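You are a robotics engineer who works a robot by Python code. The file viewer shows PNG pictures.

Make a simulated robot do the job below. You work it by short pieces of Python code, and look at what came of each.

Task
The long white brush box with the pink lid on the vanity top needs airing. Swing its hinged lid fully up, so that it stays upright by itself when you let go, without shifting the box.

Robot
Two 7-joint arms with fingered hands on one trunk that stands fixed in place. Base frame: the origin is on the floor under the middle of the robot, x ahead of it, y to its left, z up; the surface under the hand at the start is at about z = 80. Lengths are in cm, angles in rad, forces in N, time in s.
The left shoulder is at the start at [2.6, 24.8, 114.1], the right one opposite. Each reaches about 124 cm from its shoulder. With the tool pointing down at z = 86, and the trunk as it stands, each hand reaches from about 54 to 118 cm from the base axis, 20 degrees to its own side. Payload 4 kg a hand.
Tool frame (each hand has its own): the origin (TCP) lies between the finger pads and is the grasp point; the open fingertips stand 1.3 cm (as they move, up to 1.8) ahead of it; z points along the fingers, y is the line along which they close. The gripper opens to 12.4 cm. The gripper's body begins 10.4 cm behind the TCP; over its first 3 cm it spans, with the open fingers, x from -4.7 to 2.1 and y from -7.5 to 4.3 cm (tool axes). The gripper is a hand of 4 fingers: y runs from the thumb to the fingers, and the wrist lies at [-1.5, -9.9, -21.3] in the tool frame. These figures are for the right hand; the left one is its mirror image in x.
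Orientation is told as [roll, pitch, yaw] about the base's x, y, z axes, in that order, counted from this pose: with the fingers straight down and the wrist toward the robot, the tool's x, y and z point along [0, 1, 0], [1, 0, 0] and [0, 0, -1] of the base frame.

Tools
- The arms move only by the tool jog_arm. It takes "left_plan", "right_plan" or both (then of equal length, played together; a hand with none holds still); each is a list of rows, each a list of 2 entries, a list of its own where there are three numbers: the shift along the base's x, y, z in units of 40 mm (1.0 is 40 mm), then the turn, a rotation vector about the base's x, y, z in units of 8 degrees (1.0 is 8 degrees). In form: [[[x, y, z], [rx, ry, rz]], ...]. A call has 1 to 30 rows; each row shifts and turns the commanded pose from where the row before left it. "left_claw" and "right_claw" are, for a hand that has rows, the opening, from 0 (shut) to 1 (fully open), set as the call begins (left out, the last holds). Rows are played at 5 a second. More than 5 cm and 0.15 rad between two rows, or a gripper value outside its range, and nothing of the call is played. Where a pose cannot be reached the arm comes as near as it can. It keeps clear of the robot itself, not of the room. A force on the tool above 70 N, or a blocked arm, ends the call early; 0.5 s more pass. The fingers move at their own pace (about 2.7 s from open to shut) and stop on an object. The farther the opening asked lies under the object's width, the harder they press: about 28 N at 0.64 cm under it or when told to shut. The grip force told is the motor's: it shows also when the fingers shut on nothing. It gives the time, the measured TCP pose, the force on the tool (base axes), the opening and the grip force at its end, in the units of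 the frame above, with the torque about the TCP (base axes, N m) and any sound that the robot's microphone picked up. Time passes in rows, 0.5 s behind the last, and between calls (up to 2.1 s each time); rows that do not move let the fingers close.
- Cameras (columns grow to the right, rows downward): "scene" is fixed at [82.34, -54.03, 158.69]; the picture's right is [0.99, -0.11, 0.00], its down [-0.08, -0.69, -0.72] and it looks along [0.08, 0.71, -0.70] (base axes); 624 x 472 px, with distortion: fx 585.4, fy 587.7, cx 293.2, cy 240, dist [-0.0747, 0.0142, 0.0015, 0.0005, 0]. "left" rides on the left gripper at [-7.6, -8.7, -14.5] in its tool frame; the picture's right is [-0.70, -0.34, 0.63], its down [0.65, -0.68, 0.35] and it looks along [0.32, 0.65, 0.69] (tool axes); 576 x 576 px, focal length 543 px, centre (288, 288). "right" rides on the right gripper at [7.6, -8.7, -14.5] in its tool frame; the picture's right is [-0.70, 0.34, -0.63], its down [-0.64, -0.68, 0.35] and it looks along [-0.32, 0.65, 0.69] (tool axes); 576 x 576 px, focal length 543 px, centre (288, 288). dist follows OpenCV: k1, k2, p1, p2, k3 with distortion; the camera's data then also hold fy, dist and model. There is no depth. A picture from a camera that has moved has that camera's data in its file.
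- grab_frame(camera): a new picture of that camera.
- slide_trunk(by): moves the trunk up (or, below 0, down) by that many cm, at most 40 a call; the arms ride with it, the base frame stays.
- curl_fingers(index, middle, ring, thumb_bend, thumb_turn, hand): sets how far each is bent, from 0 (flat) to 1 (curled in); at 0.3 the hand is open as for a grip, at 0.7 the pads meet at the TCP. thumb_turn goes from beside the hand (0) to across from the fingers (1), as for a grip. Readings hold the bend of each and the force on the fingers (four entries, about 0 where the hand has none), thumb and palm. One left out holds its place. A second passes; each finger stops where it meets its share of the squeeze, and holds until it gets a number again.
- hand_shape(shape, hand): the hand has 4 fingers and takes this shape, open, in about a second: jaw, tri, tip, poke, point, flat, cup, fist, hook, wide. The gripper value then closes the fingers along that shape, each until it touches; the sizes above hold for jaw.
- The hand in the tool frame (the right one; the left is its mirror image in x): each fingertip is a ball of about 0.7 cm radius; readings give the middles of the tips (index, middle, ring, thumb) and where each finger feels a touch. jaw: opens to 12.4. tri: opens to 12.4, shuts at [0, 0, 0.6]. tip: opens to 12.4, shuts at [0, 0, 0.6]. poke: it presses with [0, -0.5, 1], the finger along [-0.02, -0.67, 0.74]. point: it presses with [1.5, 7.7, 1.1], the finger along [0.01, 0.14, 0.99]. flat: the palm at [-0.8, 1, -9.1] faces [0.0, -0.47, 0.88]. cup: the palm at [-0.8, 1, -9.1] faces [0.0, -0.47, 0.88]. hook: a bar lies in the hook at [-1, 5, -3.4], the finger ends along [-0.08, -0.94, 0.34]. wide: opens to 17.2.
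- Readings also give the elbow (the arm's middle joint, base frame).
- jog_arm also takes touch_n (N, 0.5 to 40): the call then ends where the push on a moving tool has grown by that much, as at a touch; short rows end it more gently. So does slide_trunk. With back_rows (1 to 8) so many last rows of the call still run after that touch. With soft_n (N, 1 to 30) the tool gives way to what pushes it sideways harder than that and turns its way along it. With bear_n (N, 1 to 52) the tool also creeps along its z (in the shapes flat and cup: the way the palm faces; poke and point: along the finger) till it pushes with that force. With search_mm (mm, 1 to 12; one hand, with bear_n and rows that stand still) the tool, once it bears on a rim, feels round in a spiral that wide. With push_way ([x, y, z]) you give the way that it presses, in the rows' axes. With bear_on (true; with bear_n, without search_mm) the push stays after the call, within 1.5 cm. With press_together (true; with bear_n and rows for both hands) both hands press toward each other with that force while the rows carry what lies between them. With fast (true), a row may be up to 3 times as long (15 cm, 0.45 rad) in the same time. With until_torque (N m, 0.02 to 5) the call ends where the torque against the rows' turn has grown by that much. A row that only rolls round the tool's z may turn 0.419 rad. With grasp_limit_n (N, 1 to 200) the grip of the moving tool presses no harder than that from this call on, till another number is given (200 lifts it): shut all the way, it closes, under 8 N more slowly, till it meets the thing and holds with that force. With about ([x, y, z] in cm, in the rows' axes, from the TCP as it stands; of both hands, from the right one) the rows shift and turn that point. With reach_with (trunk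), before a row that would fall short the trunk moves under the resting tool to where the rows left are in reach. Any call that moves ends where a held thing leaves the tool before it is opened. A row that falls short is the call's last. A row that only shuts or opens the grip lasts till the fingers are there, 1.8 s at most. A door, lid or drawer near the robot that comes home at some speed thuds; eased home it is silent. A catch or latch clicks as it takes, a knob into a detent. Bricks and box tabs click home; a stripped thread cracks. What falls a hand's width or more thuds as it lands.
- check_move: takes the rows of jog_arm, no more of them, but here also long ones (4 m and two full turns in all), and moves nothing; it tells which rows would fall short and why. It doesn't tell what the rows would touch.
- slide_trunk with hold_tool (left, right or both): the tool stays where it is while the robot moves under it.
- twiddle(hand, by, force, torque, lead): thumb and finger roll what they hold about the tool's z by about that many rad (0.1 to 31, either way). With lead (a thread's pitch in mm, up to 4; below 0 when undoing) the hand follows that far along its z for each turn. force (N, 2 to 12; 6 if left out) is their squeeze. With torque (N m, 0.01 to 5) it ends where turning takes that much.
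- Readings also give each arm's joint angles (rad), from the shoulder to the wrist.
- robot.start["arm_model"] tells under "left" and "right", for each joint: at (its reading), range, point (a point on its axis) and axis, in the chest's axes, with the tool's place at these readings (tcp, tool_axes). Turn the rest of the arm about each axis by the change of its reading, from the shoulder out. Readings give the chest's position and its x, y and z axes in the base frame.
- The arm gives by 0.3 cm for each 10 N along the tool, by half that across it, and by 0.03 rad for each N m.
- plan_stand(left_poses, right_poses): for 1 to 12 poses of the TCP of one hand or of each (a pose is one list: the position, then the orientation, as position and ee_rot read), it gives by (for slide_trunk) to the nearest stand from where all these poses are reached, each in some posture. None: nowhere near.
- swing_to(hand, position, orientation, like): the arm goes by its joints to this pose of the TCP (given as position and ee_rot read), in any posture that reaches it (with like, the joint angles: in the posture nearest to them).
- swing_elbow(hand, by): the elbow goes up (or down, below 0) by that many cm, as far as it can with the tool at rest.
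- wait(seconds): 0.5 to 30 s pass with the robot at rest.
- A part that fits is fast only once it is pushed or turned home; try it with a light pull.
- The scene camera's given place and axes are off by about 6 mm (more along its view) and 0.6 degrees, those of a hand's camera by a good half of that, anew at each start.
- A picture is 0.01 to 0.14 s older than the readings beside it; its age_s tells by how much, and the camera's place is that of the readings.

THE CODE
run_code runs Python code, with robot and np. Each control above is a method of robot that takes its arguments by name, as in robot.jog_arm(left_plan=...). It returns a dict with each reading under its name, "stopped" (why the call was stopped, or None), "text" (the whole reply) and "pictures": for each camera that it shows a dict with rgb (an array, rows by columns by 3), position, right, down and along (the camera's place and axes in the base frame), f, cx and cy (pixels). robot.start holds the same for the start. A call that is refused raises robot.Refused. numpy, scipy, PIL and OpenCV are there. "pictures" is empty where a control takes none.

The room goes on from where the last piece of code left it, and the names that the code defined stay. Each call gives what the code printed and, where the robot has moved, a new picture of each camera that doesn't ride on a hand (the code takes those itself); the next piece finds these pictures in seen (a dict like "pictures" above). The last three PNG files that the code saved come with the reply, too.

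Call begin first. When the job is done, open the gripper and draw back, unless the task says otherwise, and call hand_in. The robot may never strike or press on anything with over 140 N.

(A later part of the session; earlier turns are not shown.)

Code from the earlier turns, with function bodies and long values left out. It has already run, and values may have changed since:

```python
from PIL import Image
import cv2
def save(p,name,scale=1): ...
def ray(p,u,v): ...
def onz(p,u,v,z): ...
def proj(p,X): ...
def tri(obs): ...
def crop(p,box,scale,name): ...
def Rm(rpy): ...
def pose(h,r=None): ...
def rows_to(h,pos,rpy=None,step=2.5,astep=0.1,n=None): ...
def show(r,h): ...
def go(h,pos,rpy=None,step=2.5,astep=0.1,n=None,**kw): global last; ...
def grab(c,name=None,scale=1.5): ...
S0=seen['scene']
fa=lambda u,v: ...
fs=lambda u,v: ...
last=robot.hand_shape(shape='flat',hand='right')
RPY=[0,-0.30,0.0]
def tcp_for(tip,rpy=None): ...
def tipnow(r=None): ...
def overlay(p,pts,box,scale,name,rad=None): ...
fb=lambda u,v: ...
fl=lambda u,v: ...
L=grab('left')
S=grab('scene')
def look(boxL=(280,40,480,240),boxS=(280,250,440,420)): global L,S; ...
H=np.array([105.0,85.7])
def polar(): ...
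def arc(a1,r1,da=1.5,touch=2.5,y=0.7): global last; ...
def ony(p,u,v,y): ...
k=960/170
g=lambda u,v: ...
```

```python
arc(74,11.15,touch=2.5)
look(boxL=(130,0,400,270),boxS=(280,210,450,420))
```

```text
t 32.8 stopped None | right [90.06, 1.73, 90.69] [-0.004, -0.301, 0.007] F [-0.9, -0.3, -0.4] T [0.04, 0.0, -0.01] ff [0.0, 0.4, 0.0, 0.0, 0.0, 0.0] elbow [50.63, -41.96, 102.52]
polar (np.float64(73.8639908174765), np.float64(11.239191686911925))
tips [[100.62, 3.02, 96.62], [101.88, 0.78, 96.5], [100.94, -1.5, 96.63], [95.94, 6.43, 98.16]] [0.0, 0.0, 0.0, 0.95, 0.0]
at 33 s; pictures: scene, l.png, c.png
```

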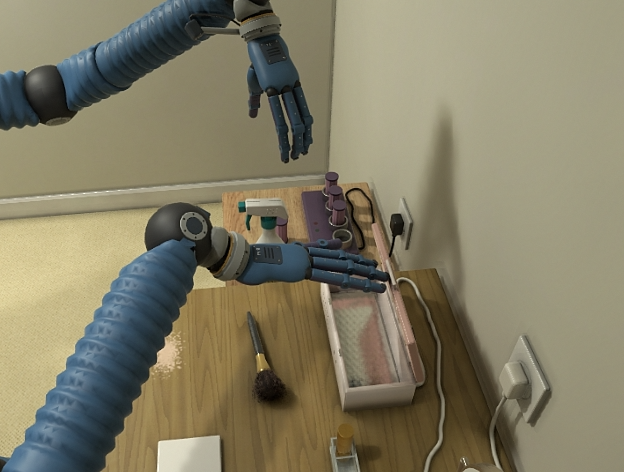

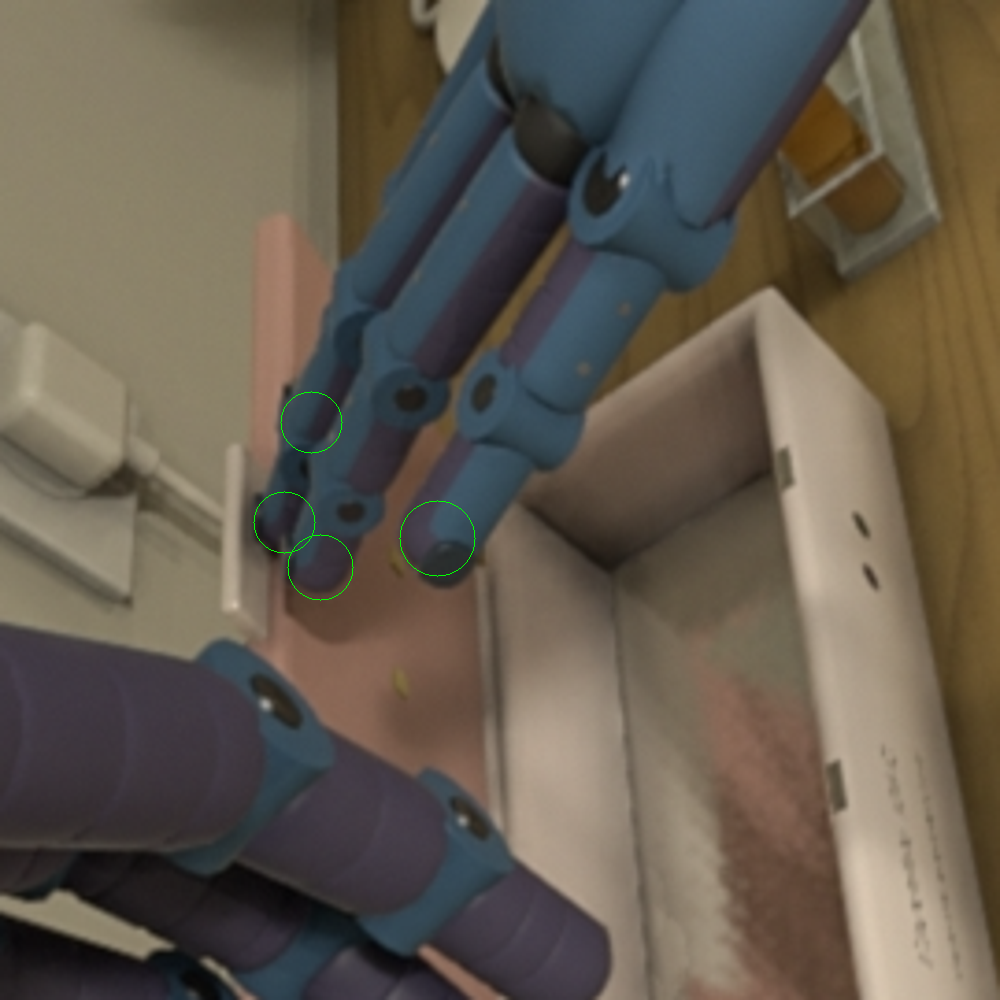

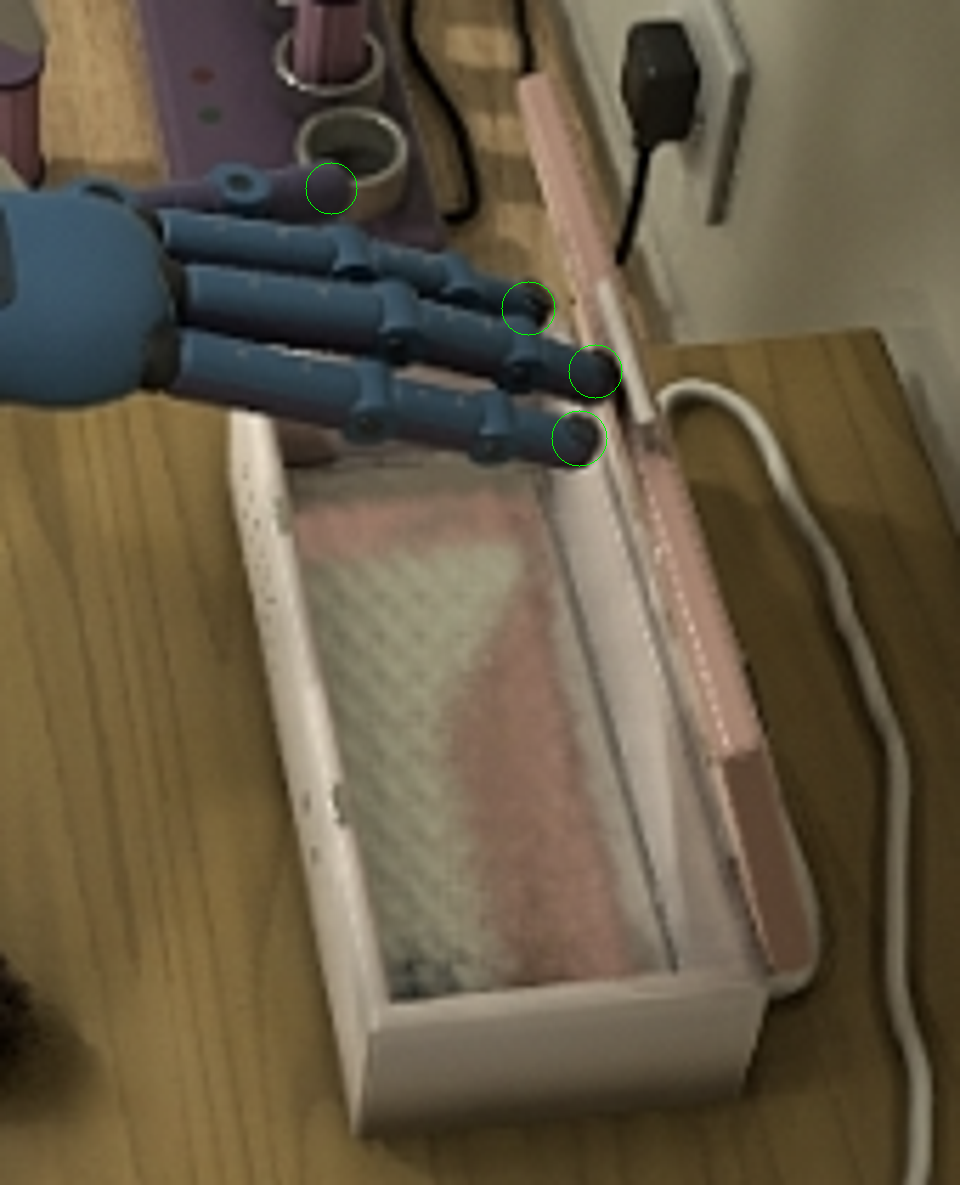

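```python
for a in (81,86,90):
    arc(a,11.2,da=1.0,touch=2.0)
    if last['stopped'] or max(last['right_finger forces'])>1.2: break
look(boxL=(100,0,400,300),boxS=(290,200,470,420))
```

```text
t 34.7 stopped None | right [91.4, 1.74, 91.01] [-0.004, -0.301, 0.007] F [-0.5, 0.7, -0.1] T [-0.01, -0.05, 0.03] ff [0.0, 0.4, 0.0, 0.0, 0.0, 0.0] elbow [50.78, -40.87, 102.72]
polar (np.float64(80.8848422013505), np.float64(11.258594419850207))
t 36.4 stopped None | right [92.53, 1.49, 90.94] [-0.004, -0.299, 0.007] F [-0.6, 0.1, -0.8] T [-0.01, 0.0, 0.0] ff [0.1, 0.2, 0.1, 0.0, 0.1, 0.1] elbow [50.82, -40.52, 102.68]
polar (np.float64(85.94445191850015), np.float64(10.53609715570662))
t 37.9 stopped None | right [93.04, 1.73, 91.59] [-0.004, -0.299, 0.007] F [-0.1, -0.7, -0.7] T [0.02, -0.02, -0.01] ff [0.0, 0.2, 0.0, 0.0, 0.0, 0.0] elbow [51.21, -40.24, 103.4]
polar (np.float64(87.94648093938028), np.float64(11.04417531036398))
tips [[103.61, 3.02, 97.5], [104.6, 0.68, 96.74], [103.93, -1.5, 97.51], [98.93, 6.43, 99.05]] [0.0, 0.01, 0.0, 0.95, 0.0]
at 38 s; pictures: scene, l.png, c.png
```

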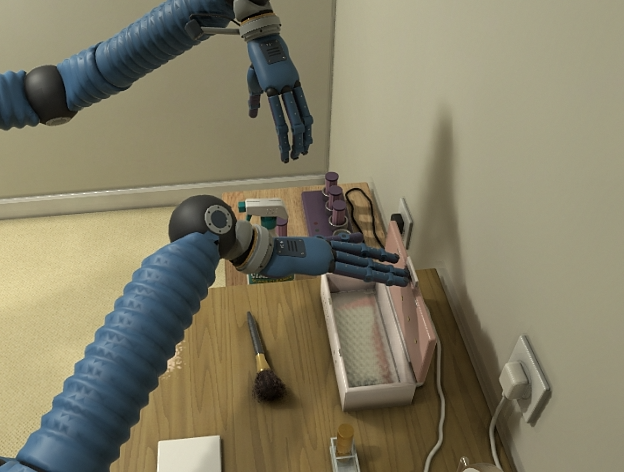

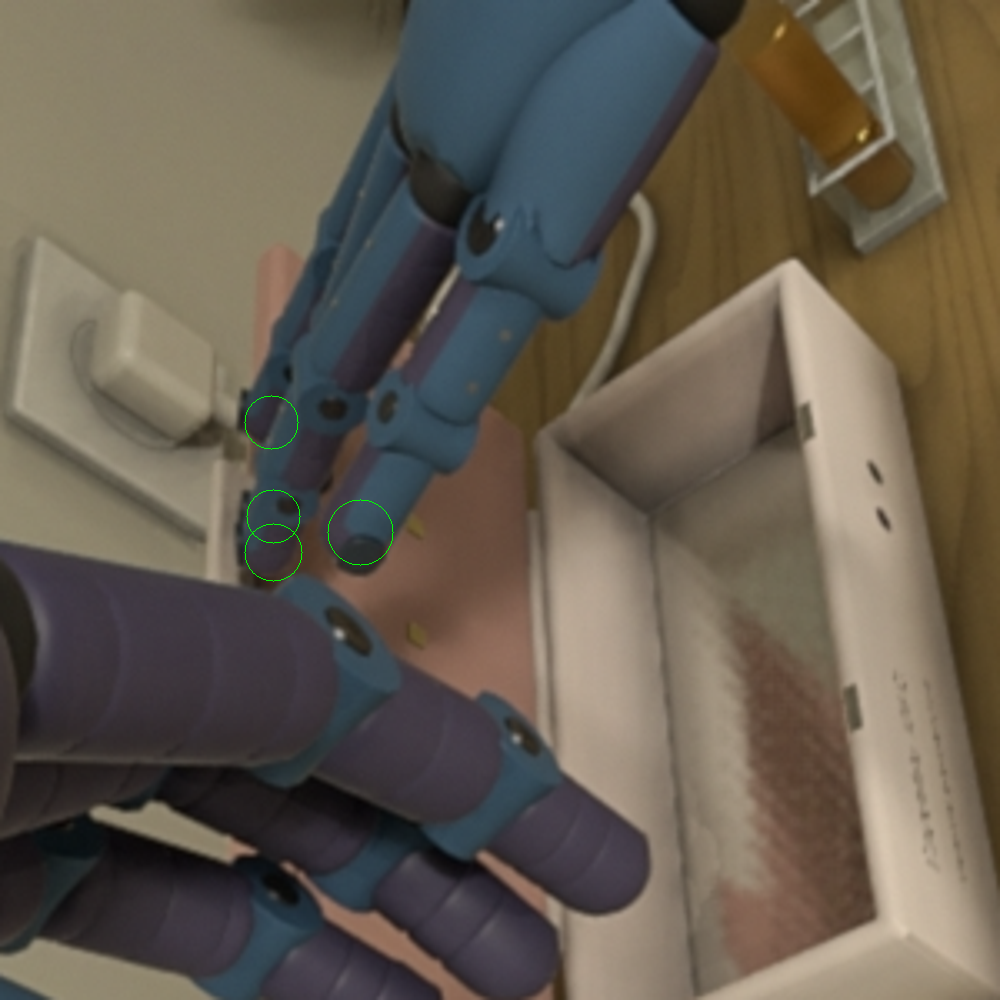

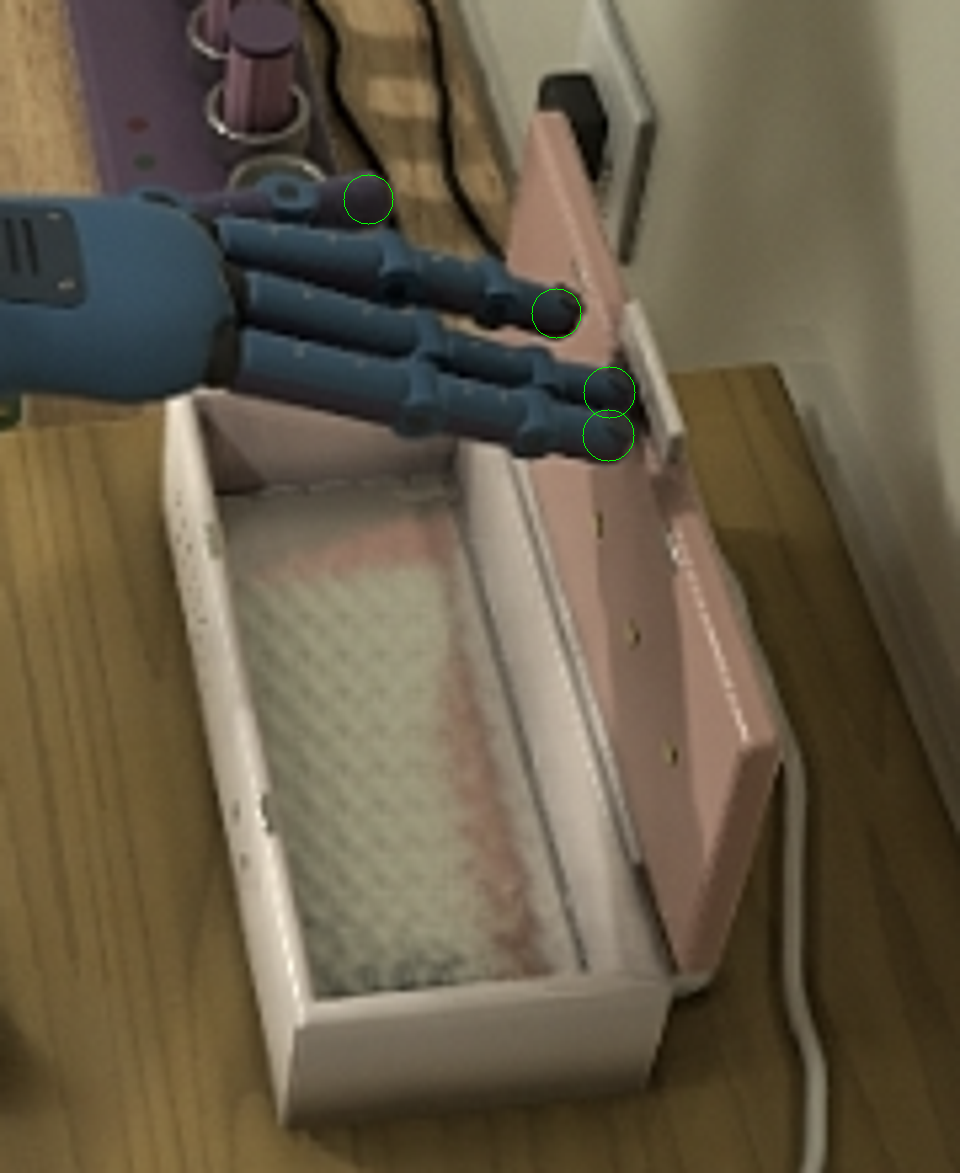

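```python
frames=[]
for a in (91,94,97,100):
    arc(a,11.0,da=0.75,touch=2.0)
    print(last['right_fingertips'][1])
    frames.append(grab('scene')['rgb'][200:420,310:470])
    if last['stopped'] or max(last['right_finger forces'])>0.8: break
Image.fromarray(np.hstack(frames)).resize((len(frames)*160*3,660),Image.BICUBIC).save('seq.png')
look(boxL=(100,0,400,300),boxS=(290,200,470,420))
```

```text
t 39.4 stopped None | right [93.75, 1.71, 91.65] [-0.004, -0.299, 0.007] F [0.0, -0.1, -0.8] T [0.0, 0.01, 0.04] ff [0.1, 0.0, 0.1, 0.0, 0.1, 0.0] elbow [51.22, -39.96, 103.16]
polar (np.float64(92.6279237282811), np.float64(11.414112521350889))
[-1.09, 12.85, -1.74]
t 40.4 stopped None | right [94.0, 1.7, 91.18] [-0.004, -0.301, 0.008] F [0.8, 0.1, -0.5] T [-0.04, -0.04, 0.03] ff [0.0, 0.1, 0.1, 0.0, 0.1, 0.0] elbow [51.63, -40.04, 102.93]
polar (np.float64(93.9070354129353), np.float64(11.297968332962393))
[-1.07, 12.95, -2.04]
t 41.9 stopped None | right [94.52, 1.6, 90.84] [-0.004, -0.299, 0.007] F [0.3, -0.3, 0.0] T [-0.02, -0.02, 0.01] ff [0.0, 0.1, 0.0, 0.0, 0.0, 0.0] elbow [51.36, -39.65, 103.1]
polar (np.float64(97.11095436404456), np.float64(10.902824970773784))
[-1.19, 12.97, -1.94]
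t 43.1 stopped None | right [95.16, 1.73, 90.98] [-0.004, -0.301, 0.007] F [-0.9, 0.7, -0.6] T [0.01, -0.09, -0.02] ff [0.1, 0.7, 0.0, 0.0, 0.0, 0.0] elbow [51.73, -39.06, 103.08]
polar (np.float64(101.06036062069768), np.float64(11.144735487226399))
[-1.08, 13.11, -1.85]
tips [[105.72, 3.02, 96.91], [107.14, 0.74, 96.64], [106.04, -1.5, 96.92], [101.04, 6.43, 98.45]] [0.0, 0.0, 0.0, 0.95, 0.0]
at 43 s; pictures: scene, seq.png, l.png, c.png
```

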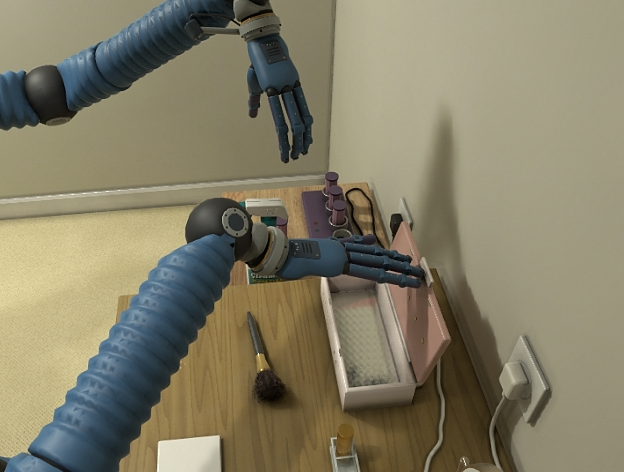

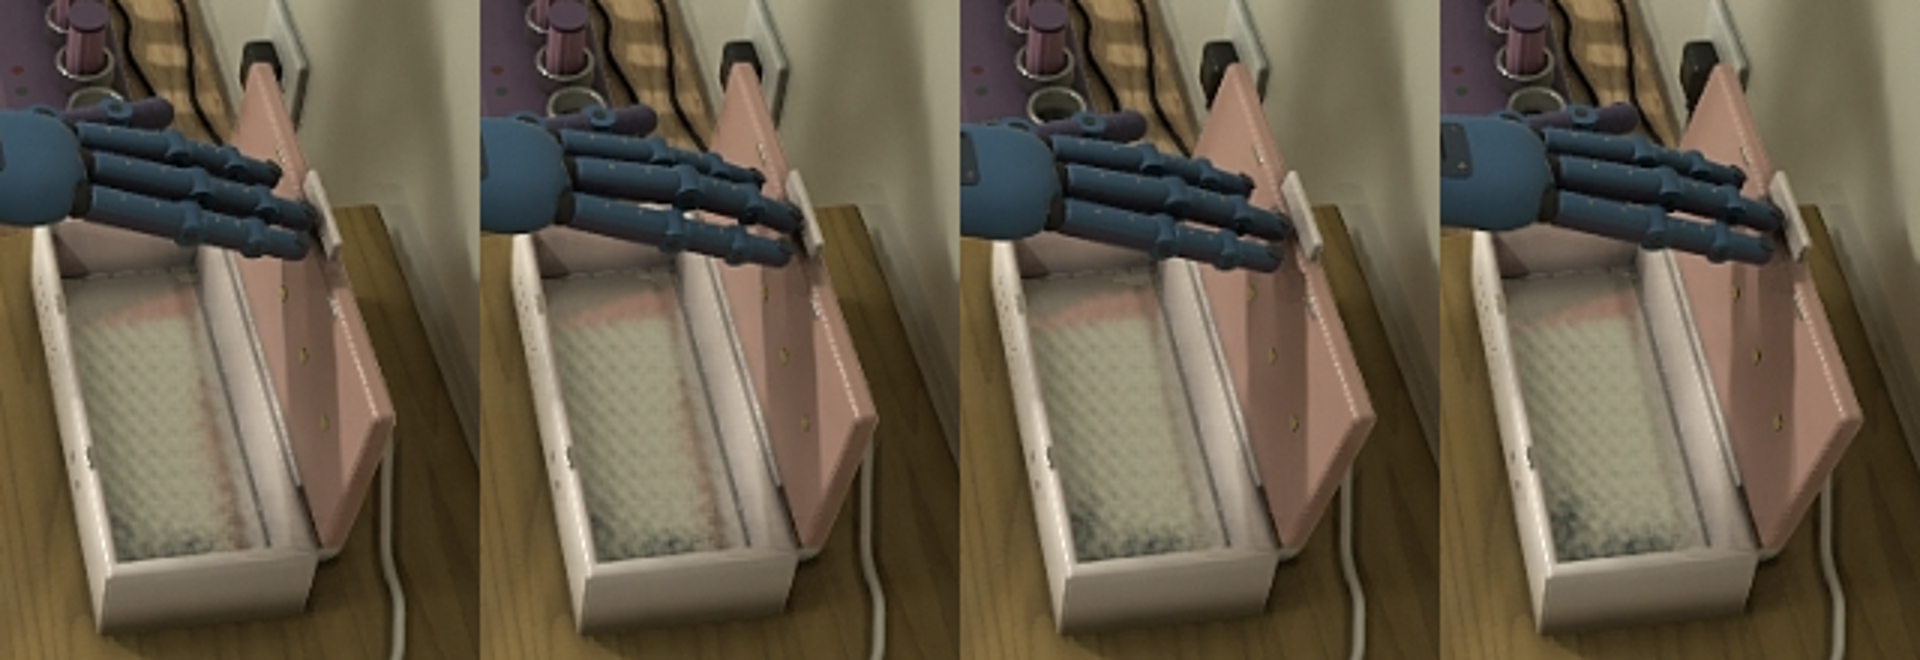

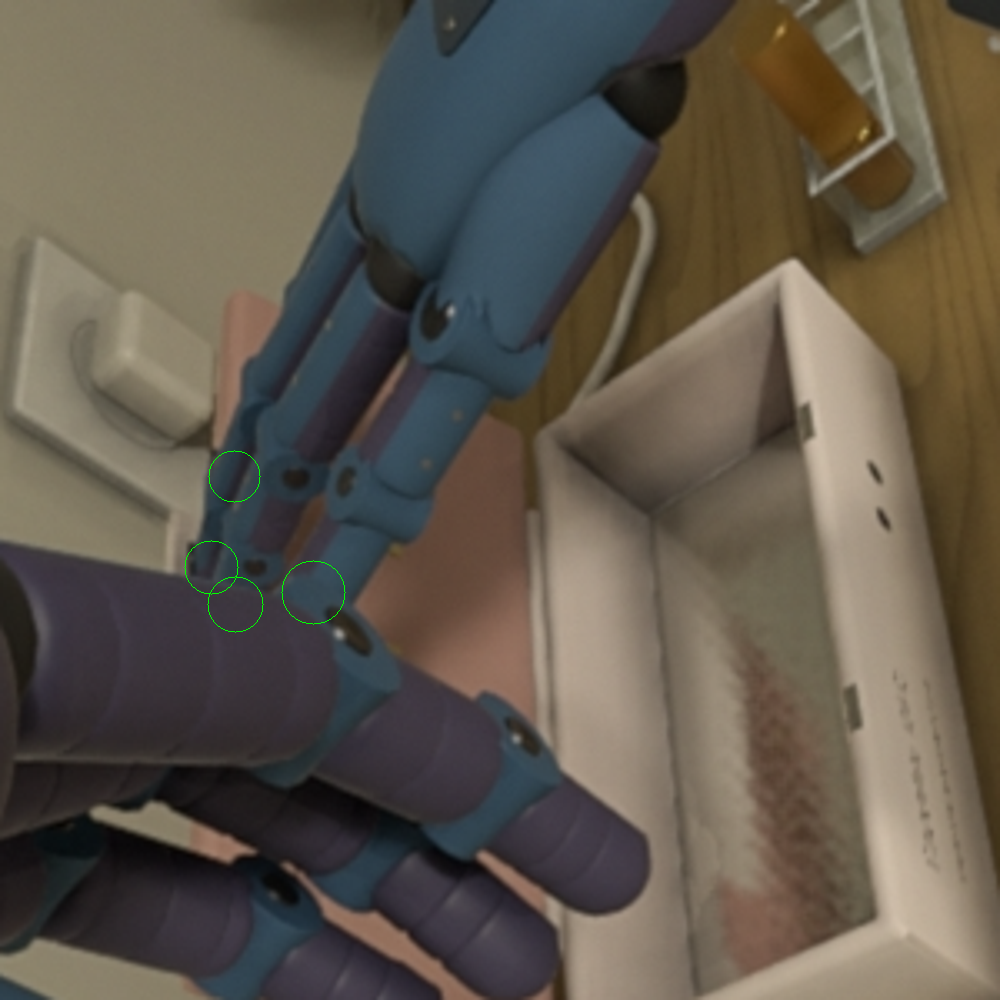

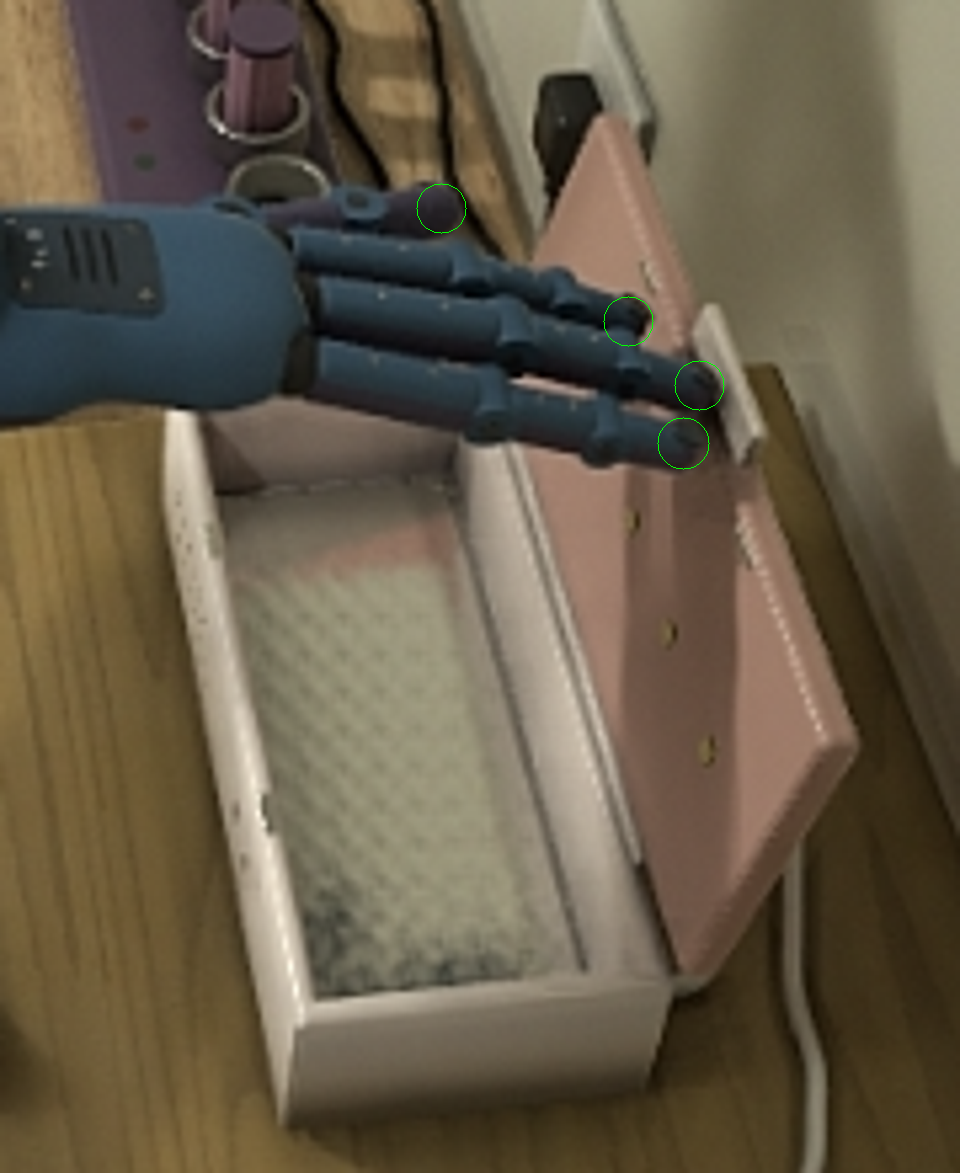

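```python
def shift(a,b,box,m=8):
    x0,y0,x1,y1=box; up=lambda im:cv2.resize(cv2.cvtColor(im,cv2.COLOR_RGB2GRAY),None,fx=8,fy=8,interpolation=cv2.INTER_CUBIC)
    t=up(a['rgb'][y0:y1,x0:x1]); im=up(b['rgb'][y0-m:y1+m,x0-m:x1+m])
    r=cv2.matchTemplate(im,t,cv2.TM_CCOEFF_NORMED); _,q,_,l=cv2.minMaxLoc(r)
    return (l[0]/8-m,l[1]/8-m,round(q,2))
def lidx(p,row=345):
    im=p['rgb'][row-1:row+2,425:480].astype(float).mean(0); pink=(im[:,0]-im[:,1]>18)&(im[:,2]/im[:,0]>0.6)
    return 425+np.where(pink)[0].max() if pink.any() else None
Sref=S
BOX=(336,396,362,416)
print('box',shift(S0,S,BOX),'lid',lidx(S))
def nudge(d,n=2,touch=2.0):
    global last
    last=robot.jog_arm(right_plan=[[(np.array(d)/4/n).tolist(),[0,0,0]]]*n,touch_n=touch); show(last,'right')
for i in range(5):
    a,r=polar(); a=np.radians(a)
    nudge(0.22*np.array([np.sin(a),0,np.cos(a)]))
    S=grab('scene'); print('  polar',np.round(polar(),1),'box',shift(S0,S,BOX),'lid',shift(Sref,S,(438,330,456,350),12),lidx(S))
    if last['stopped'] or max(last['right_finger forces'])>1.3: break
look(boxL=(100,0,400,300),boxS=(290,200,470,420))
```

```text
box (0.125, -0.375, 0.99) lid 441
t 44.0 stopped None | right [95.23, 1.92, 90.85] [-0.004, -0.305, 0.005] F [-0.7, -0.2, 1.2] T [-0.01, -0.17, -0.02] ff [0.0, 1.2, 0.1, 0.1, 0.0, 0.0] elbow [51.41, -39.03, 103.04]
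  polar [100.4  11.3] box (0.125, -0.25, 0.99) lid (0.125, -0.125, 1.0) 440
t 44.8 stopped None | right [95.76, 1.89, 90.98] [-0.004, -0.305, 0.005] F [-0.8, -0.1, 0.4] T [-0.02, -0.17, 0.0] ff [0.0, 1.6, 0.0, 0.0, 0.0, 0.0] elbow [51.64, -38.78, 103.2]
  polar [103.3  11.4] box (0.375, -0.375, 0.98) lid (2.25, 0.0, 0.99) 443
tips [[106.3, 3.16, 96.96], [107.63, 0.83, 96.83], [106.61, -1.37, 96.96], [101.62, 6.58, 98.47]] [0.0, 0.0, 0.0, 0.95, 0.0]
at 45 s; pictures: scene, l.png, c.png
```

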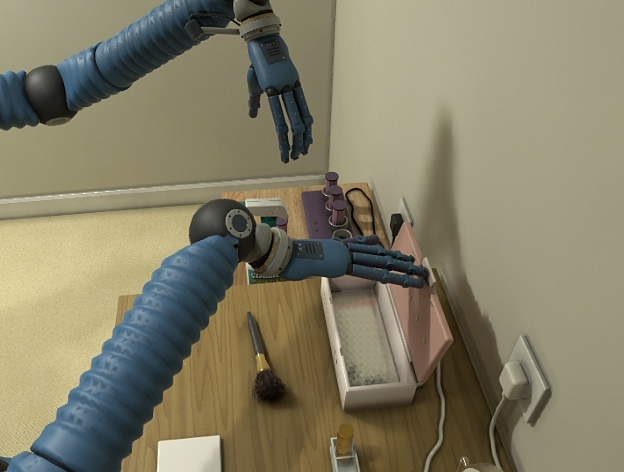

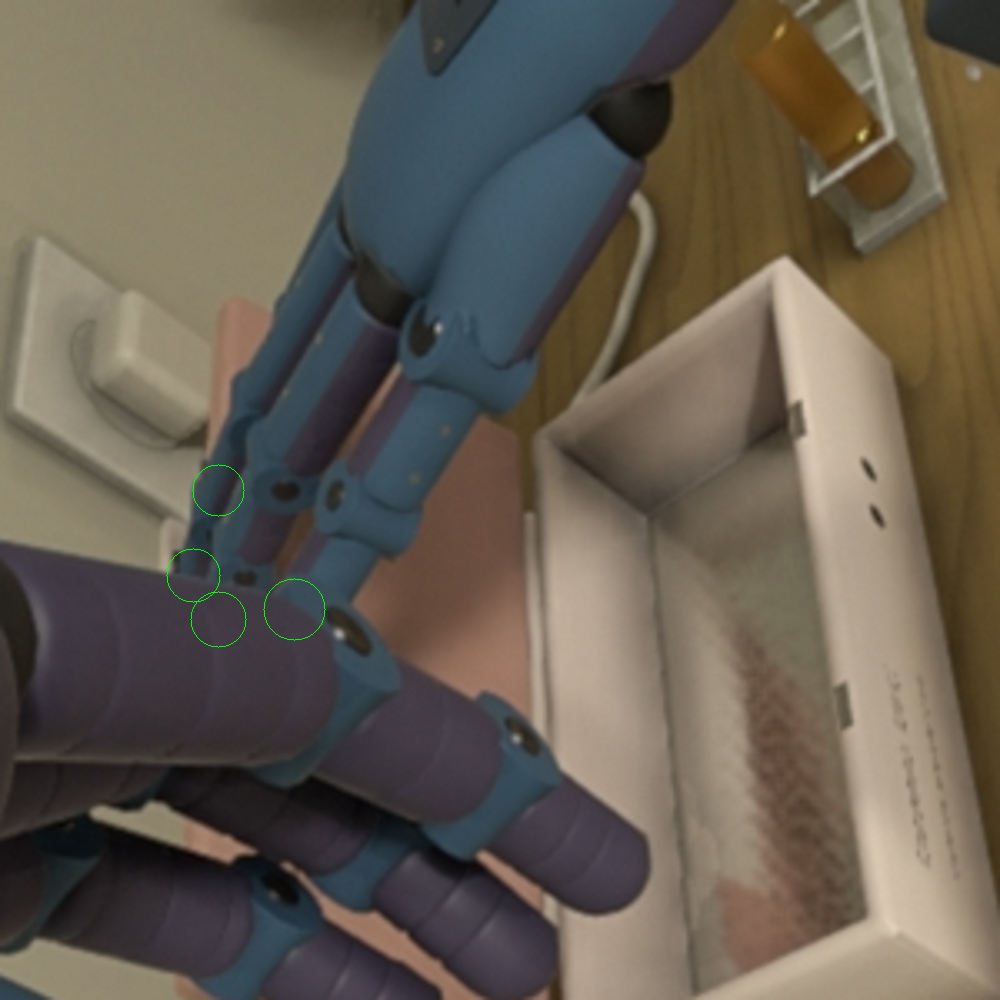

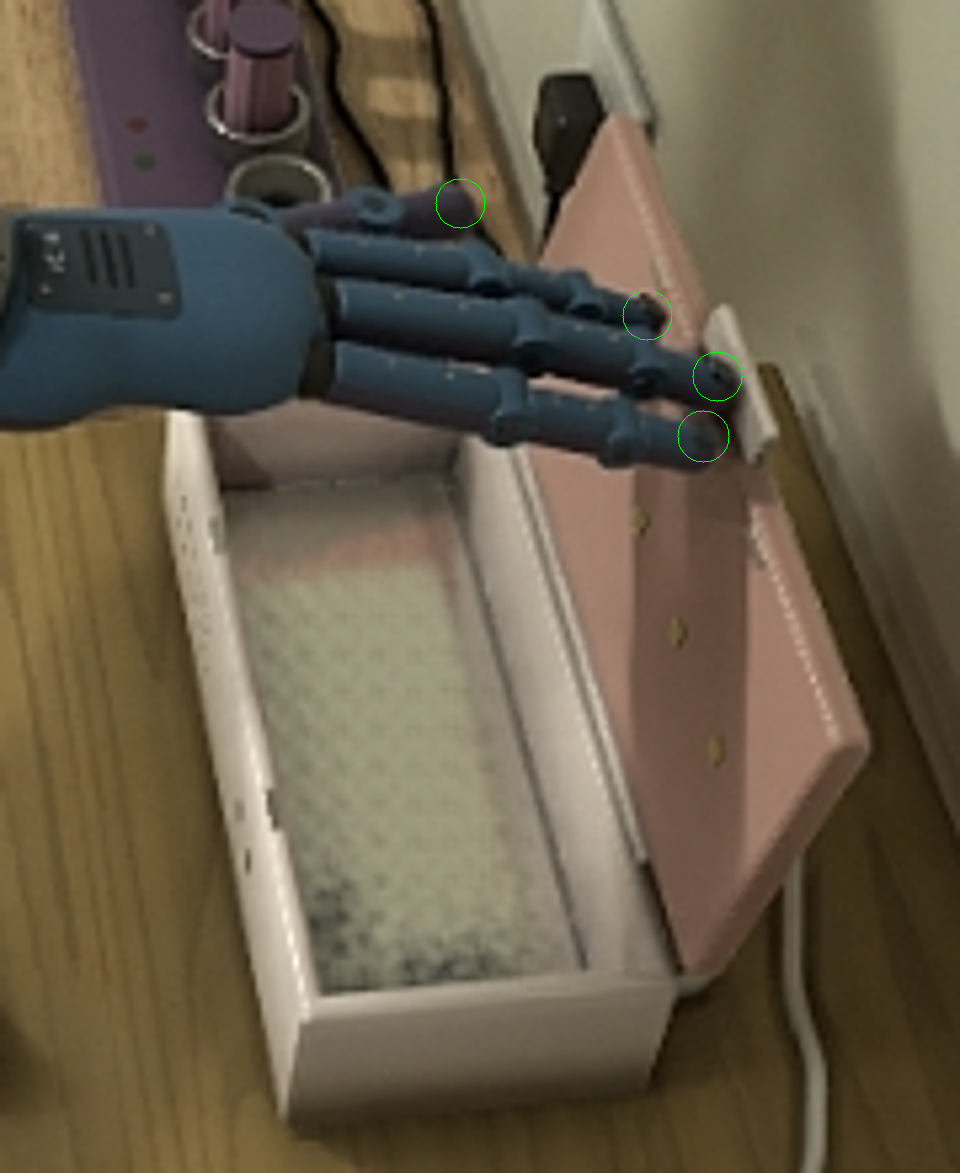

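```python
Lp=L
nudge([-0.5,0,0.45],n=6,touch=4)
nudge([-1.0,0,0.8],n=6,touch=4)
S=grab('scene'); print('box',shift(S0,S,BOX),'lid',shift(Sref,S,(438,330,456,350),12),lidx(S))
look(boxL=(100,0,400,300),boxS=(290,200,470,420))
```

```text
t 46.5 stopped None | right [94.96, 1.81, 91.2] [-0.003, -0.299, 0.008] F [0.7, -0.5, 0.1] T [-0.01, 0.02, -0.01] ff [0.0, 0.0, 0.0, 0.0, 0.0, 0.1] elbow [51.54, -39.06, 103.65]
t 48.0 stopped None | right [93.99, 1.99, 91.97] [-0.003, -0.299, 0.008] F [-1.0, 0.1, -0.1] T [0.03, 0.01, 0.02] ff [0.0, 0.0, 0.0, 0.0, 0.0, 0.1] elbow [51.77, -39.77, 103.68]
box (0.125, -0.25, 0.99) lid (0.0, 0.0, 1.0) 441
tips [[104.56, 3.29, 97.88], [105.96, 0.95, 97.72], [104.89, -1.24, 97.88], [99.88, 6.69, 99.43]] [0.0, 0.0, 0.0, 0.95, 0.0]
at 48 s; pictures: scene, l.png, c.png
```

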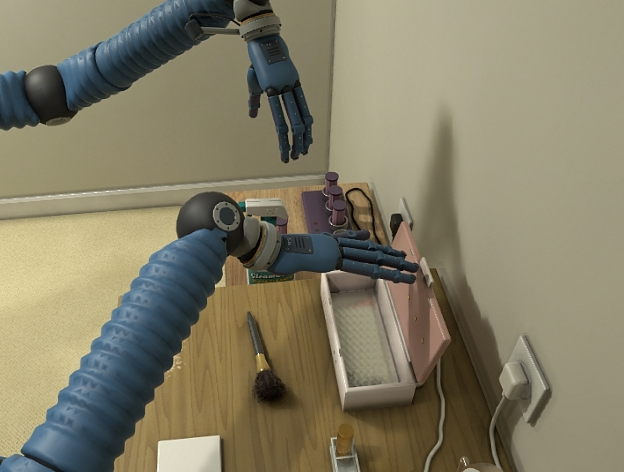

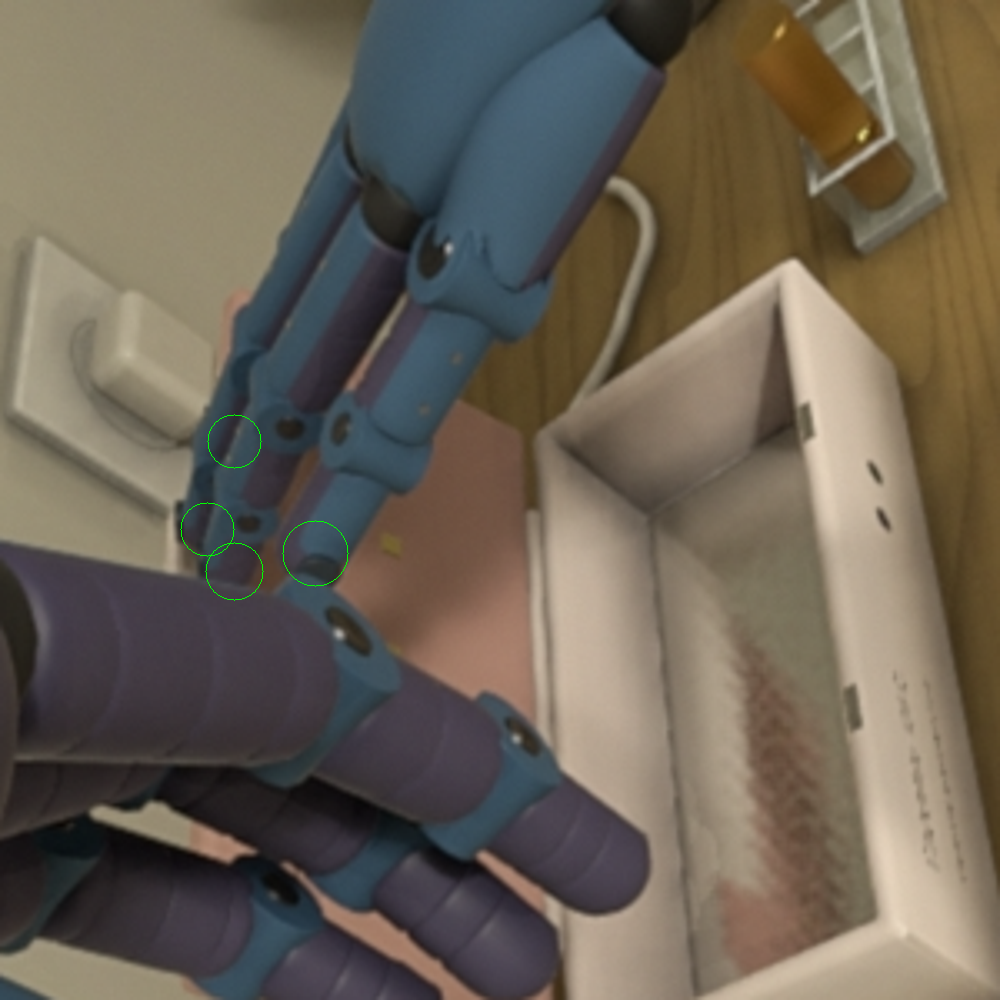

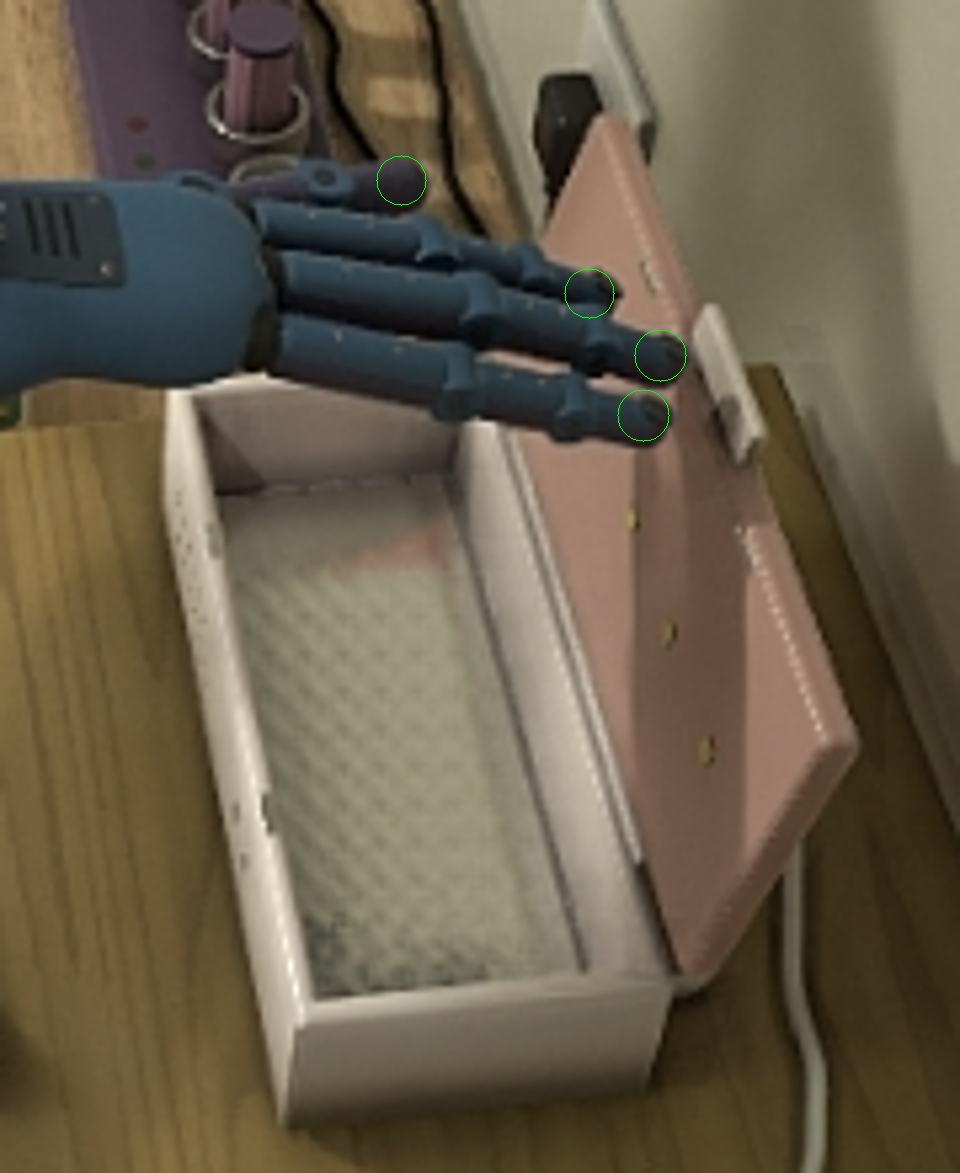

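```python
go('right',tcp_for([92,0,106]),RPY,step=1.5)
go('right',[70,-18,112],[0,0,0.5])
go('left',[80,34,111.5],[0,0,0])
last=robot.hand_shape(shape='jaw',hand='right')
last=robot.wait(seconds=8); show(last,'right'); print(last['right_finger_gap'],last['left_finger_gap'])
S=grab('scene'); A2=grab('right','right.png')
print('box',shift(S0,S,BOX),'lid',shift(Sref,S,(438,330,456,350),12),lidx(S))
for n,b in dict(brush=(245,310,290,405),lip=(330,422,360,462),spray=(240,195,295,280)).items(): print(n,shift(S0,S,b))
k=960/180; g=lambda u,v:(S,290+u/k-.5,200+v/k-.5)
p1=ony(*g(828,748),-10.9); p0=ony(*g(682,972),-10.9); print(p0,p1,'lid angle',np.degrees(np.arctan2(p1[2]-p0[2],p0[0]-p1[0])))
crop(S,(290,200,470,420),k,'c.png')
```

```text
t 50.6 stopped None | right [80.12, 1.08, 100.22] [0.0, -0.302, -0.009] F [-0.1, -0.3, 0.0] T [-0.01, 0.03, -0.02] ff [0.0, 0.1, 0.0, 0.0, 0.0, 0.0] elbow [49.77, -44.75, 106.22]
t 53.2 stopped None | right [70.1, -18.16, 112.0] [0.005, 0.005, 0.502] F [-0.6, -0.8, 0.3] T [0.03, 0.02, 0.01] ff [0.1, 0.0, 0.1, 0.0, 0.0, 0.1] elbow [39.89, -61.2, 112.27]
t 56.1 stopped None | left [79.88, 34.11, 111.85] [-0.005, -0.001, -0.004] F [0.6, 0.3, -0.4] T [-0.01, 0.02, 0.02] ff [0.1, 0.1, 0.0, 0.0, 0.0, 0.1] elbow [40.13, 58.95, 103.21]
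t 65.1 stopped None | right [70.12, -18.1, 111.89] [0.002, 0.006, 0.501] F [0.0, -0.5, 0.7] T [-0.01, 0.0, -0.01] ff [0.1, 0.0, 0.1, 0.0, 0.0, 0.0] elbow [39.64, -61.15, 112.25]
12.34 12.38
box (0.0, 0.0, 1.0) lid (0.0, 0.0, 1.0) 441
brush (0.0, 0.0, 1.0)
lip (0.0, 0.0, 1.0)
spray (0.0, 0.0, 1.0)
[105.11 -10.9   86.39] [107.32 -10.9   96.04] lid angle 102.88168155829476
at 65 s; pictures: scene, right.png, c.png
```

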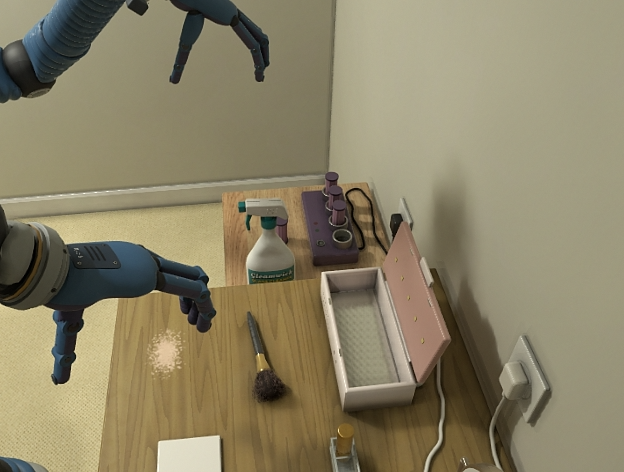

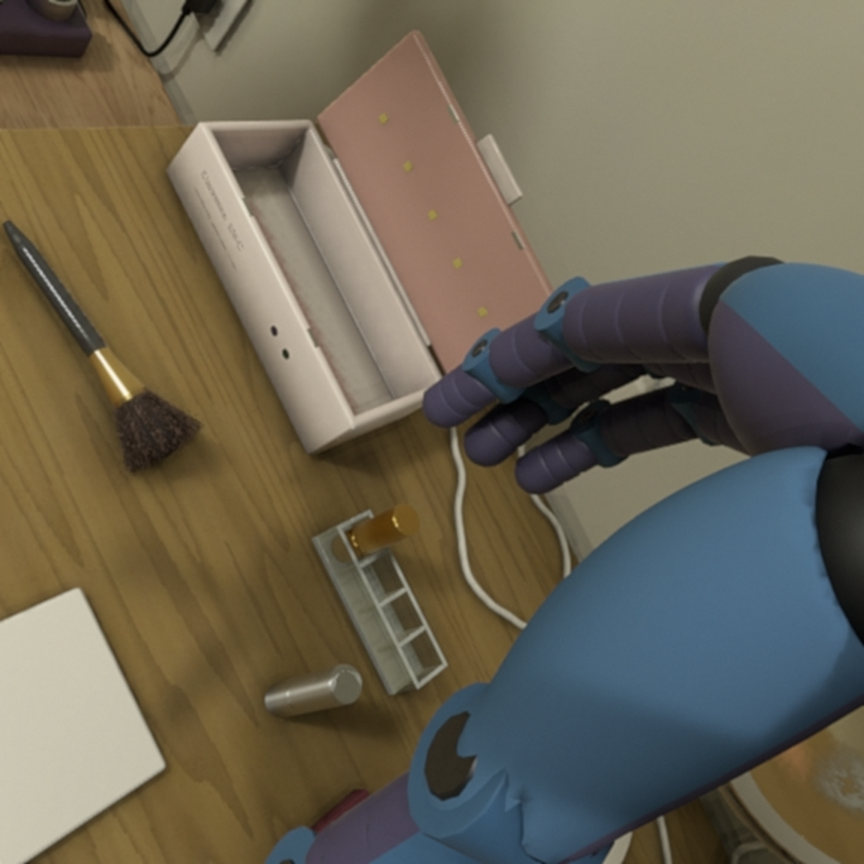

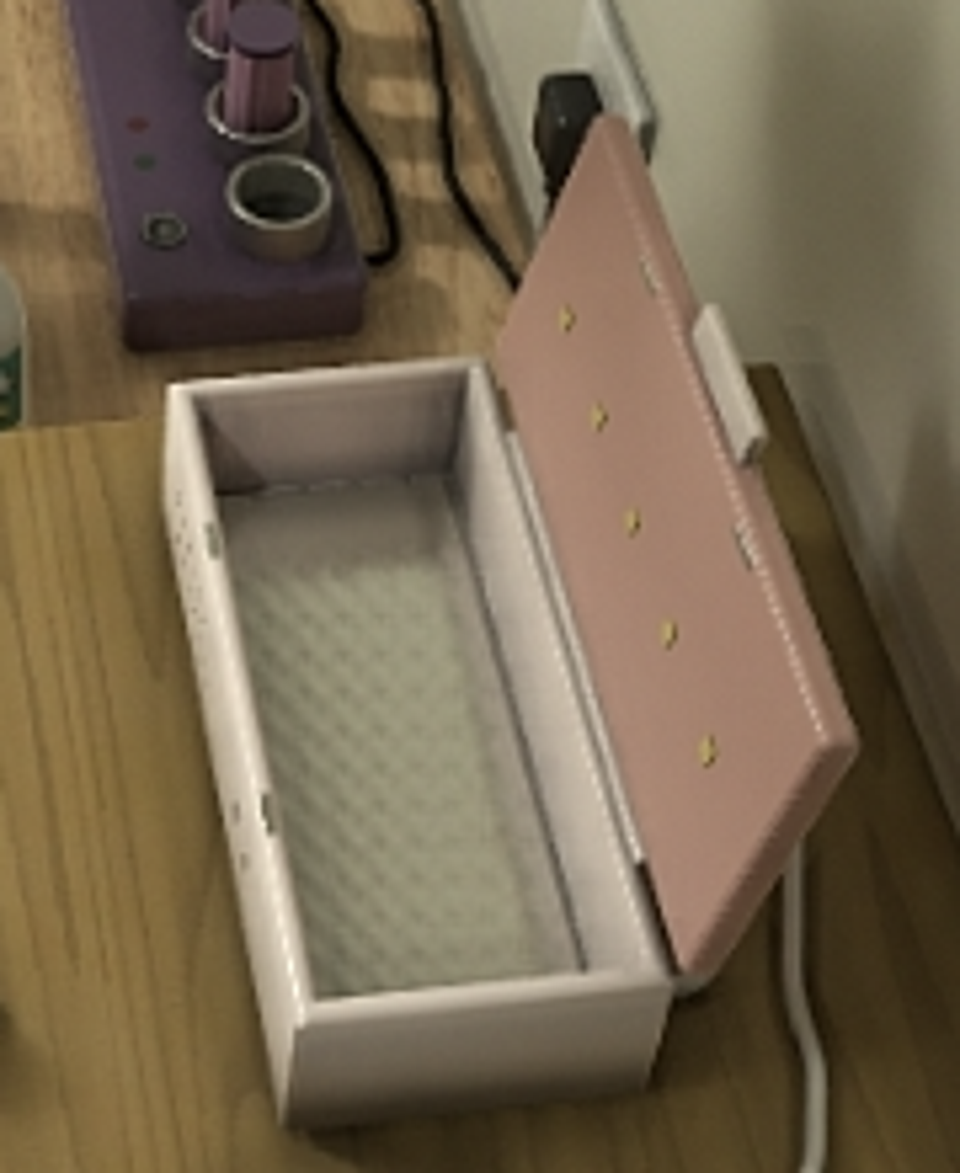

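Request:
hand_in()

```text
Handed in.
```

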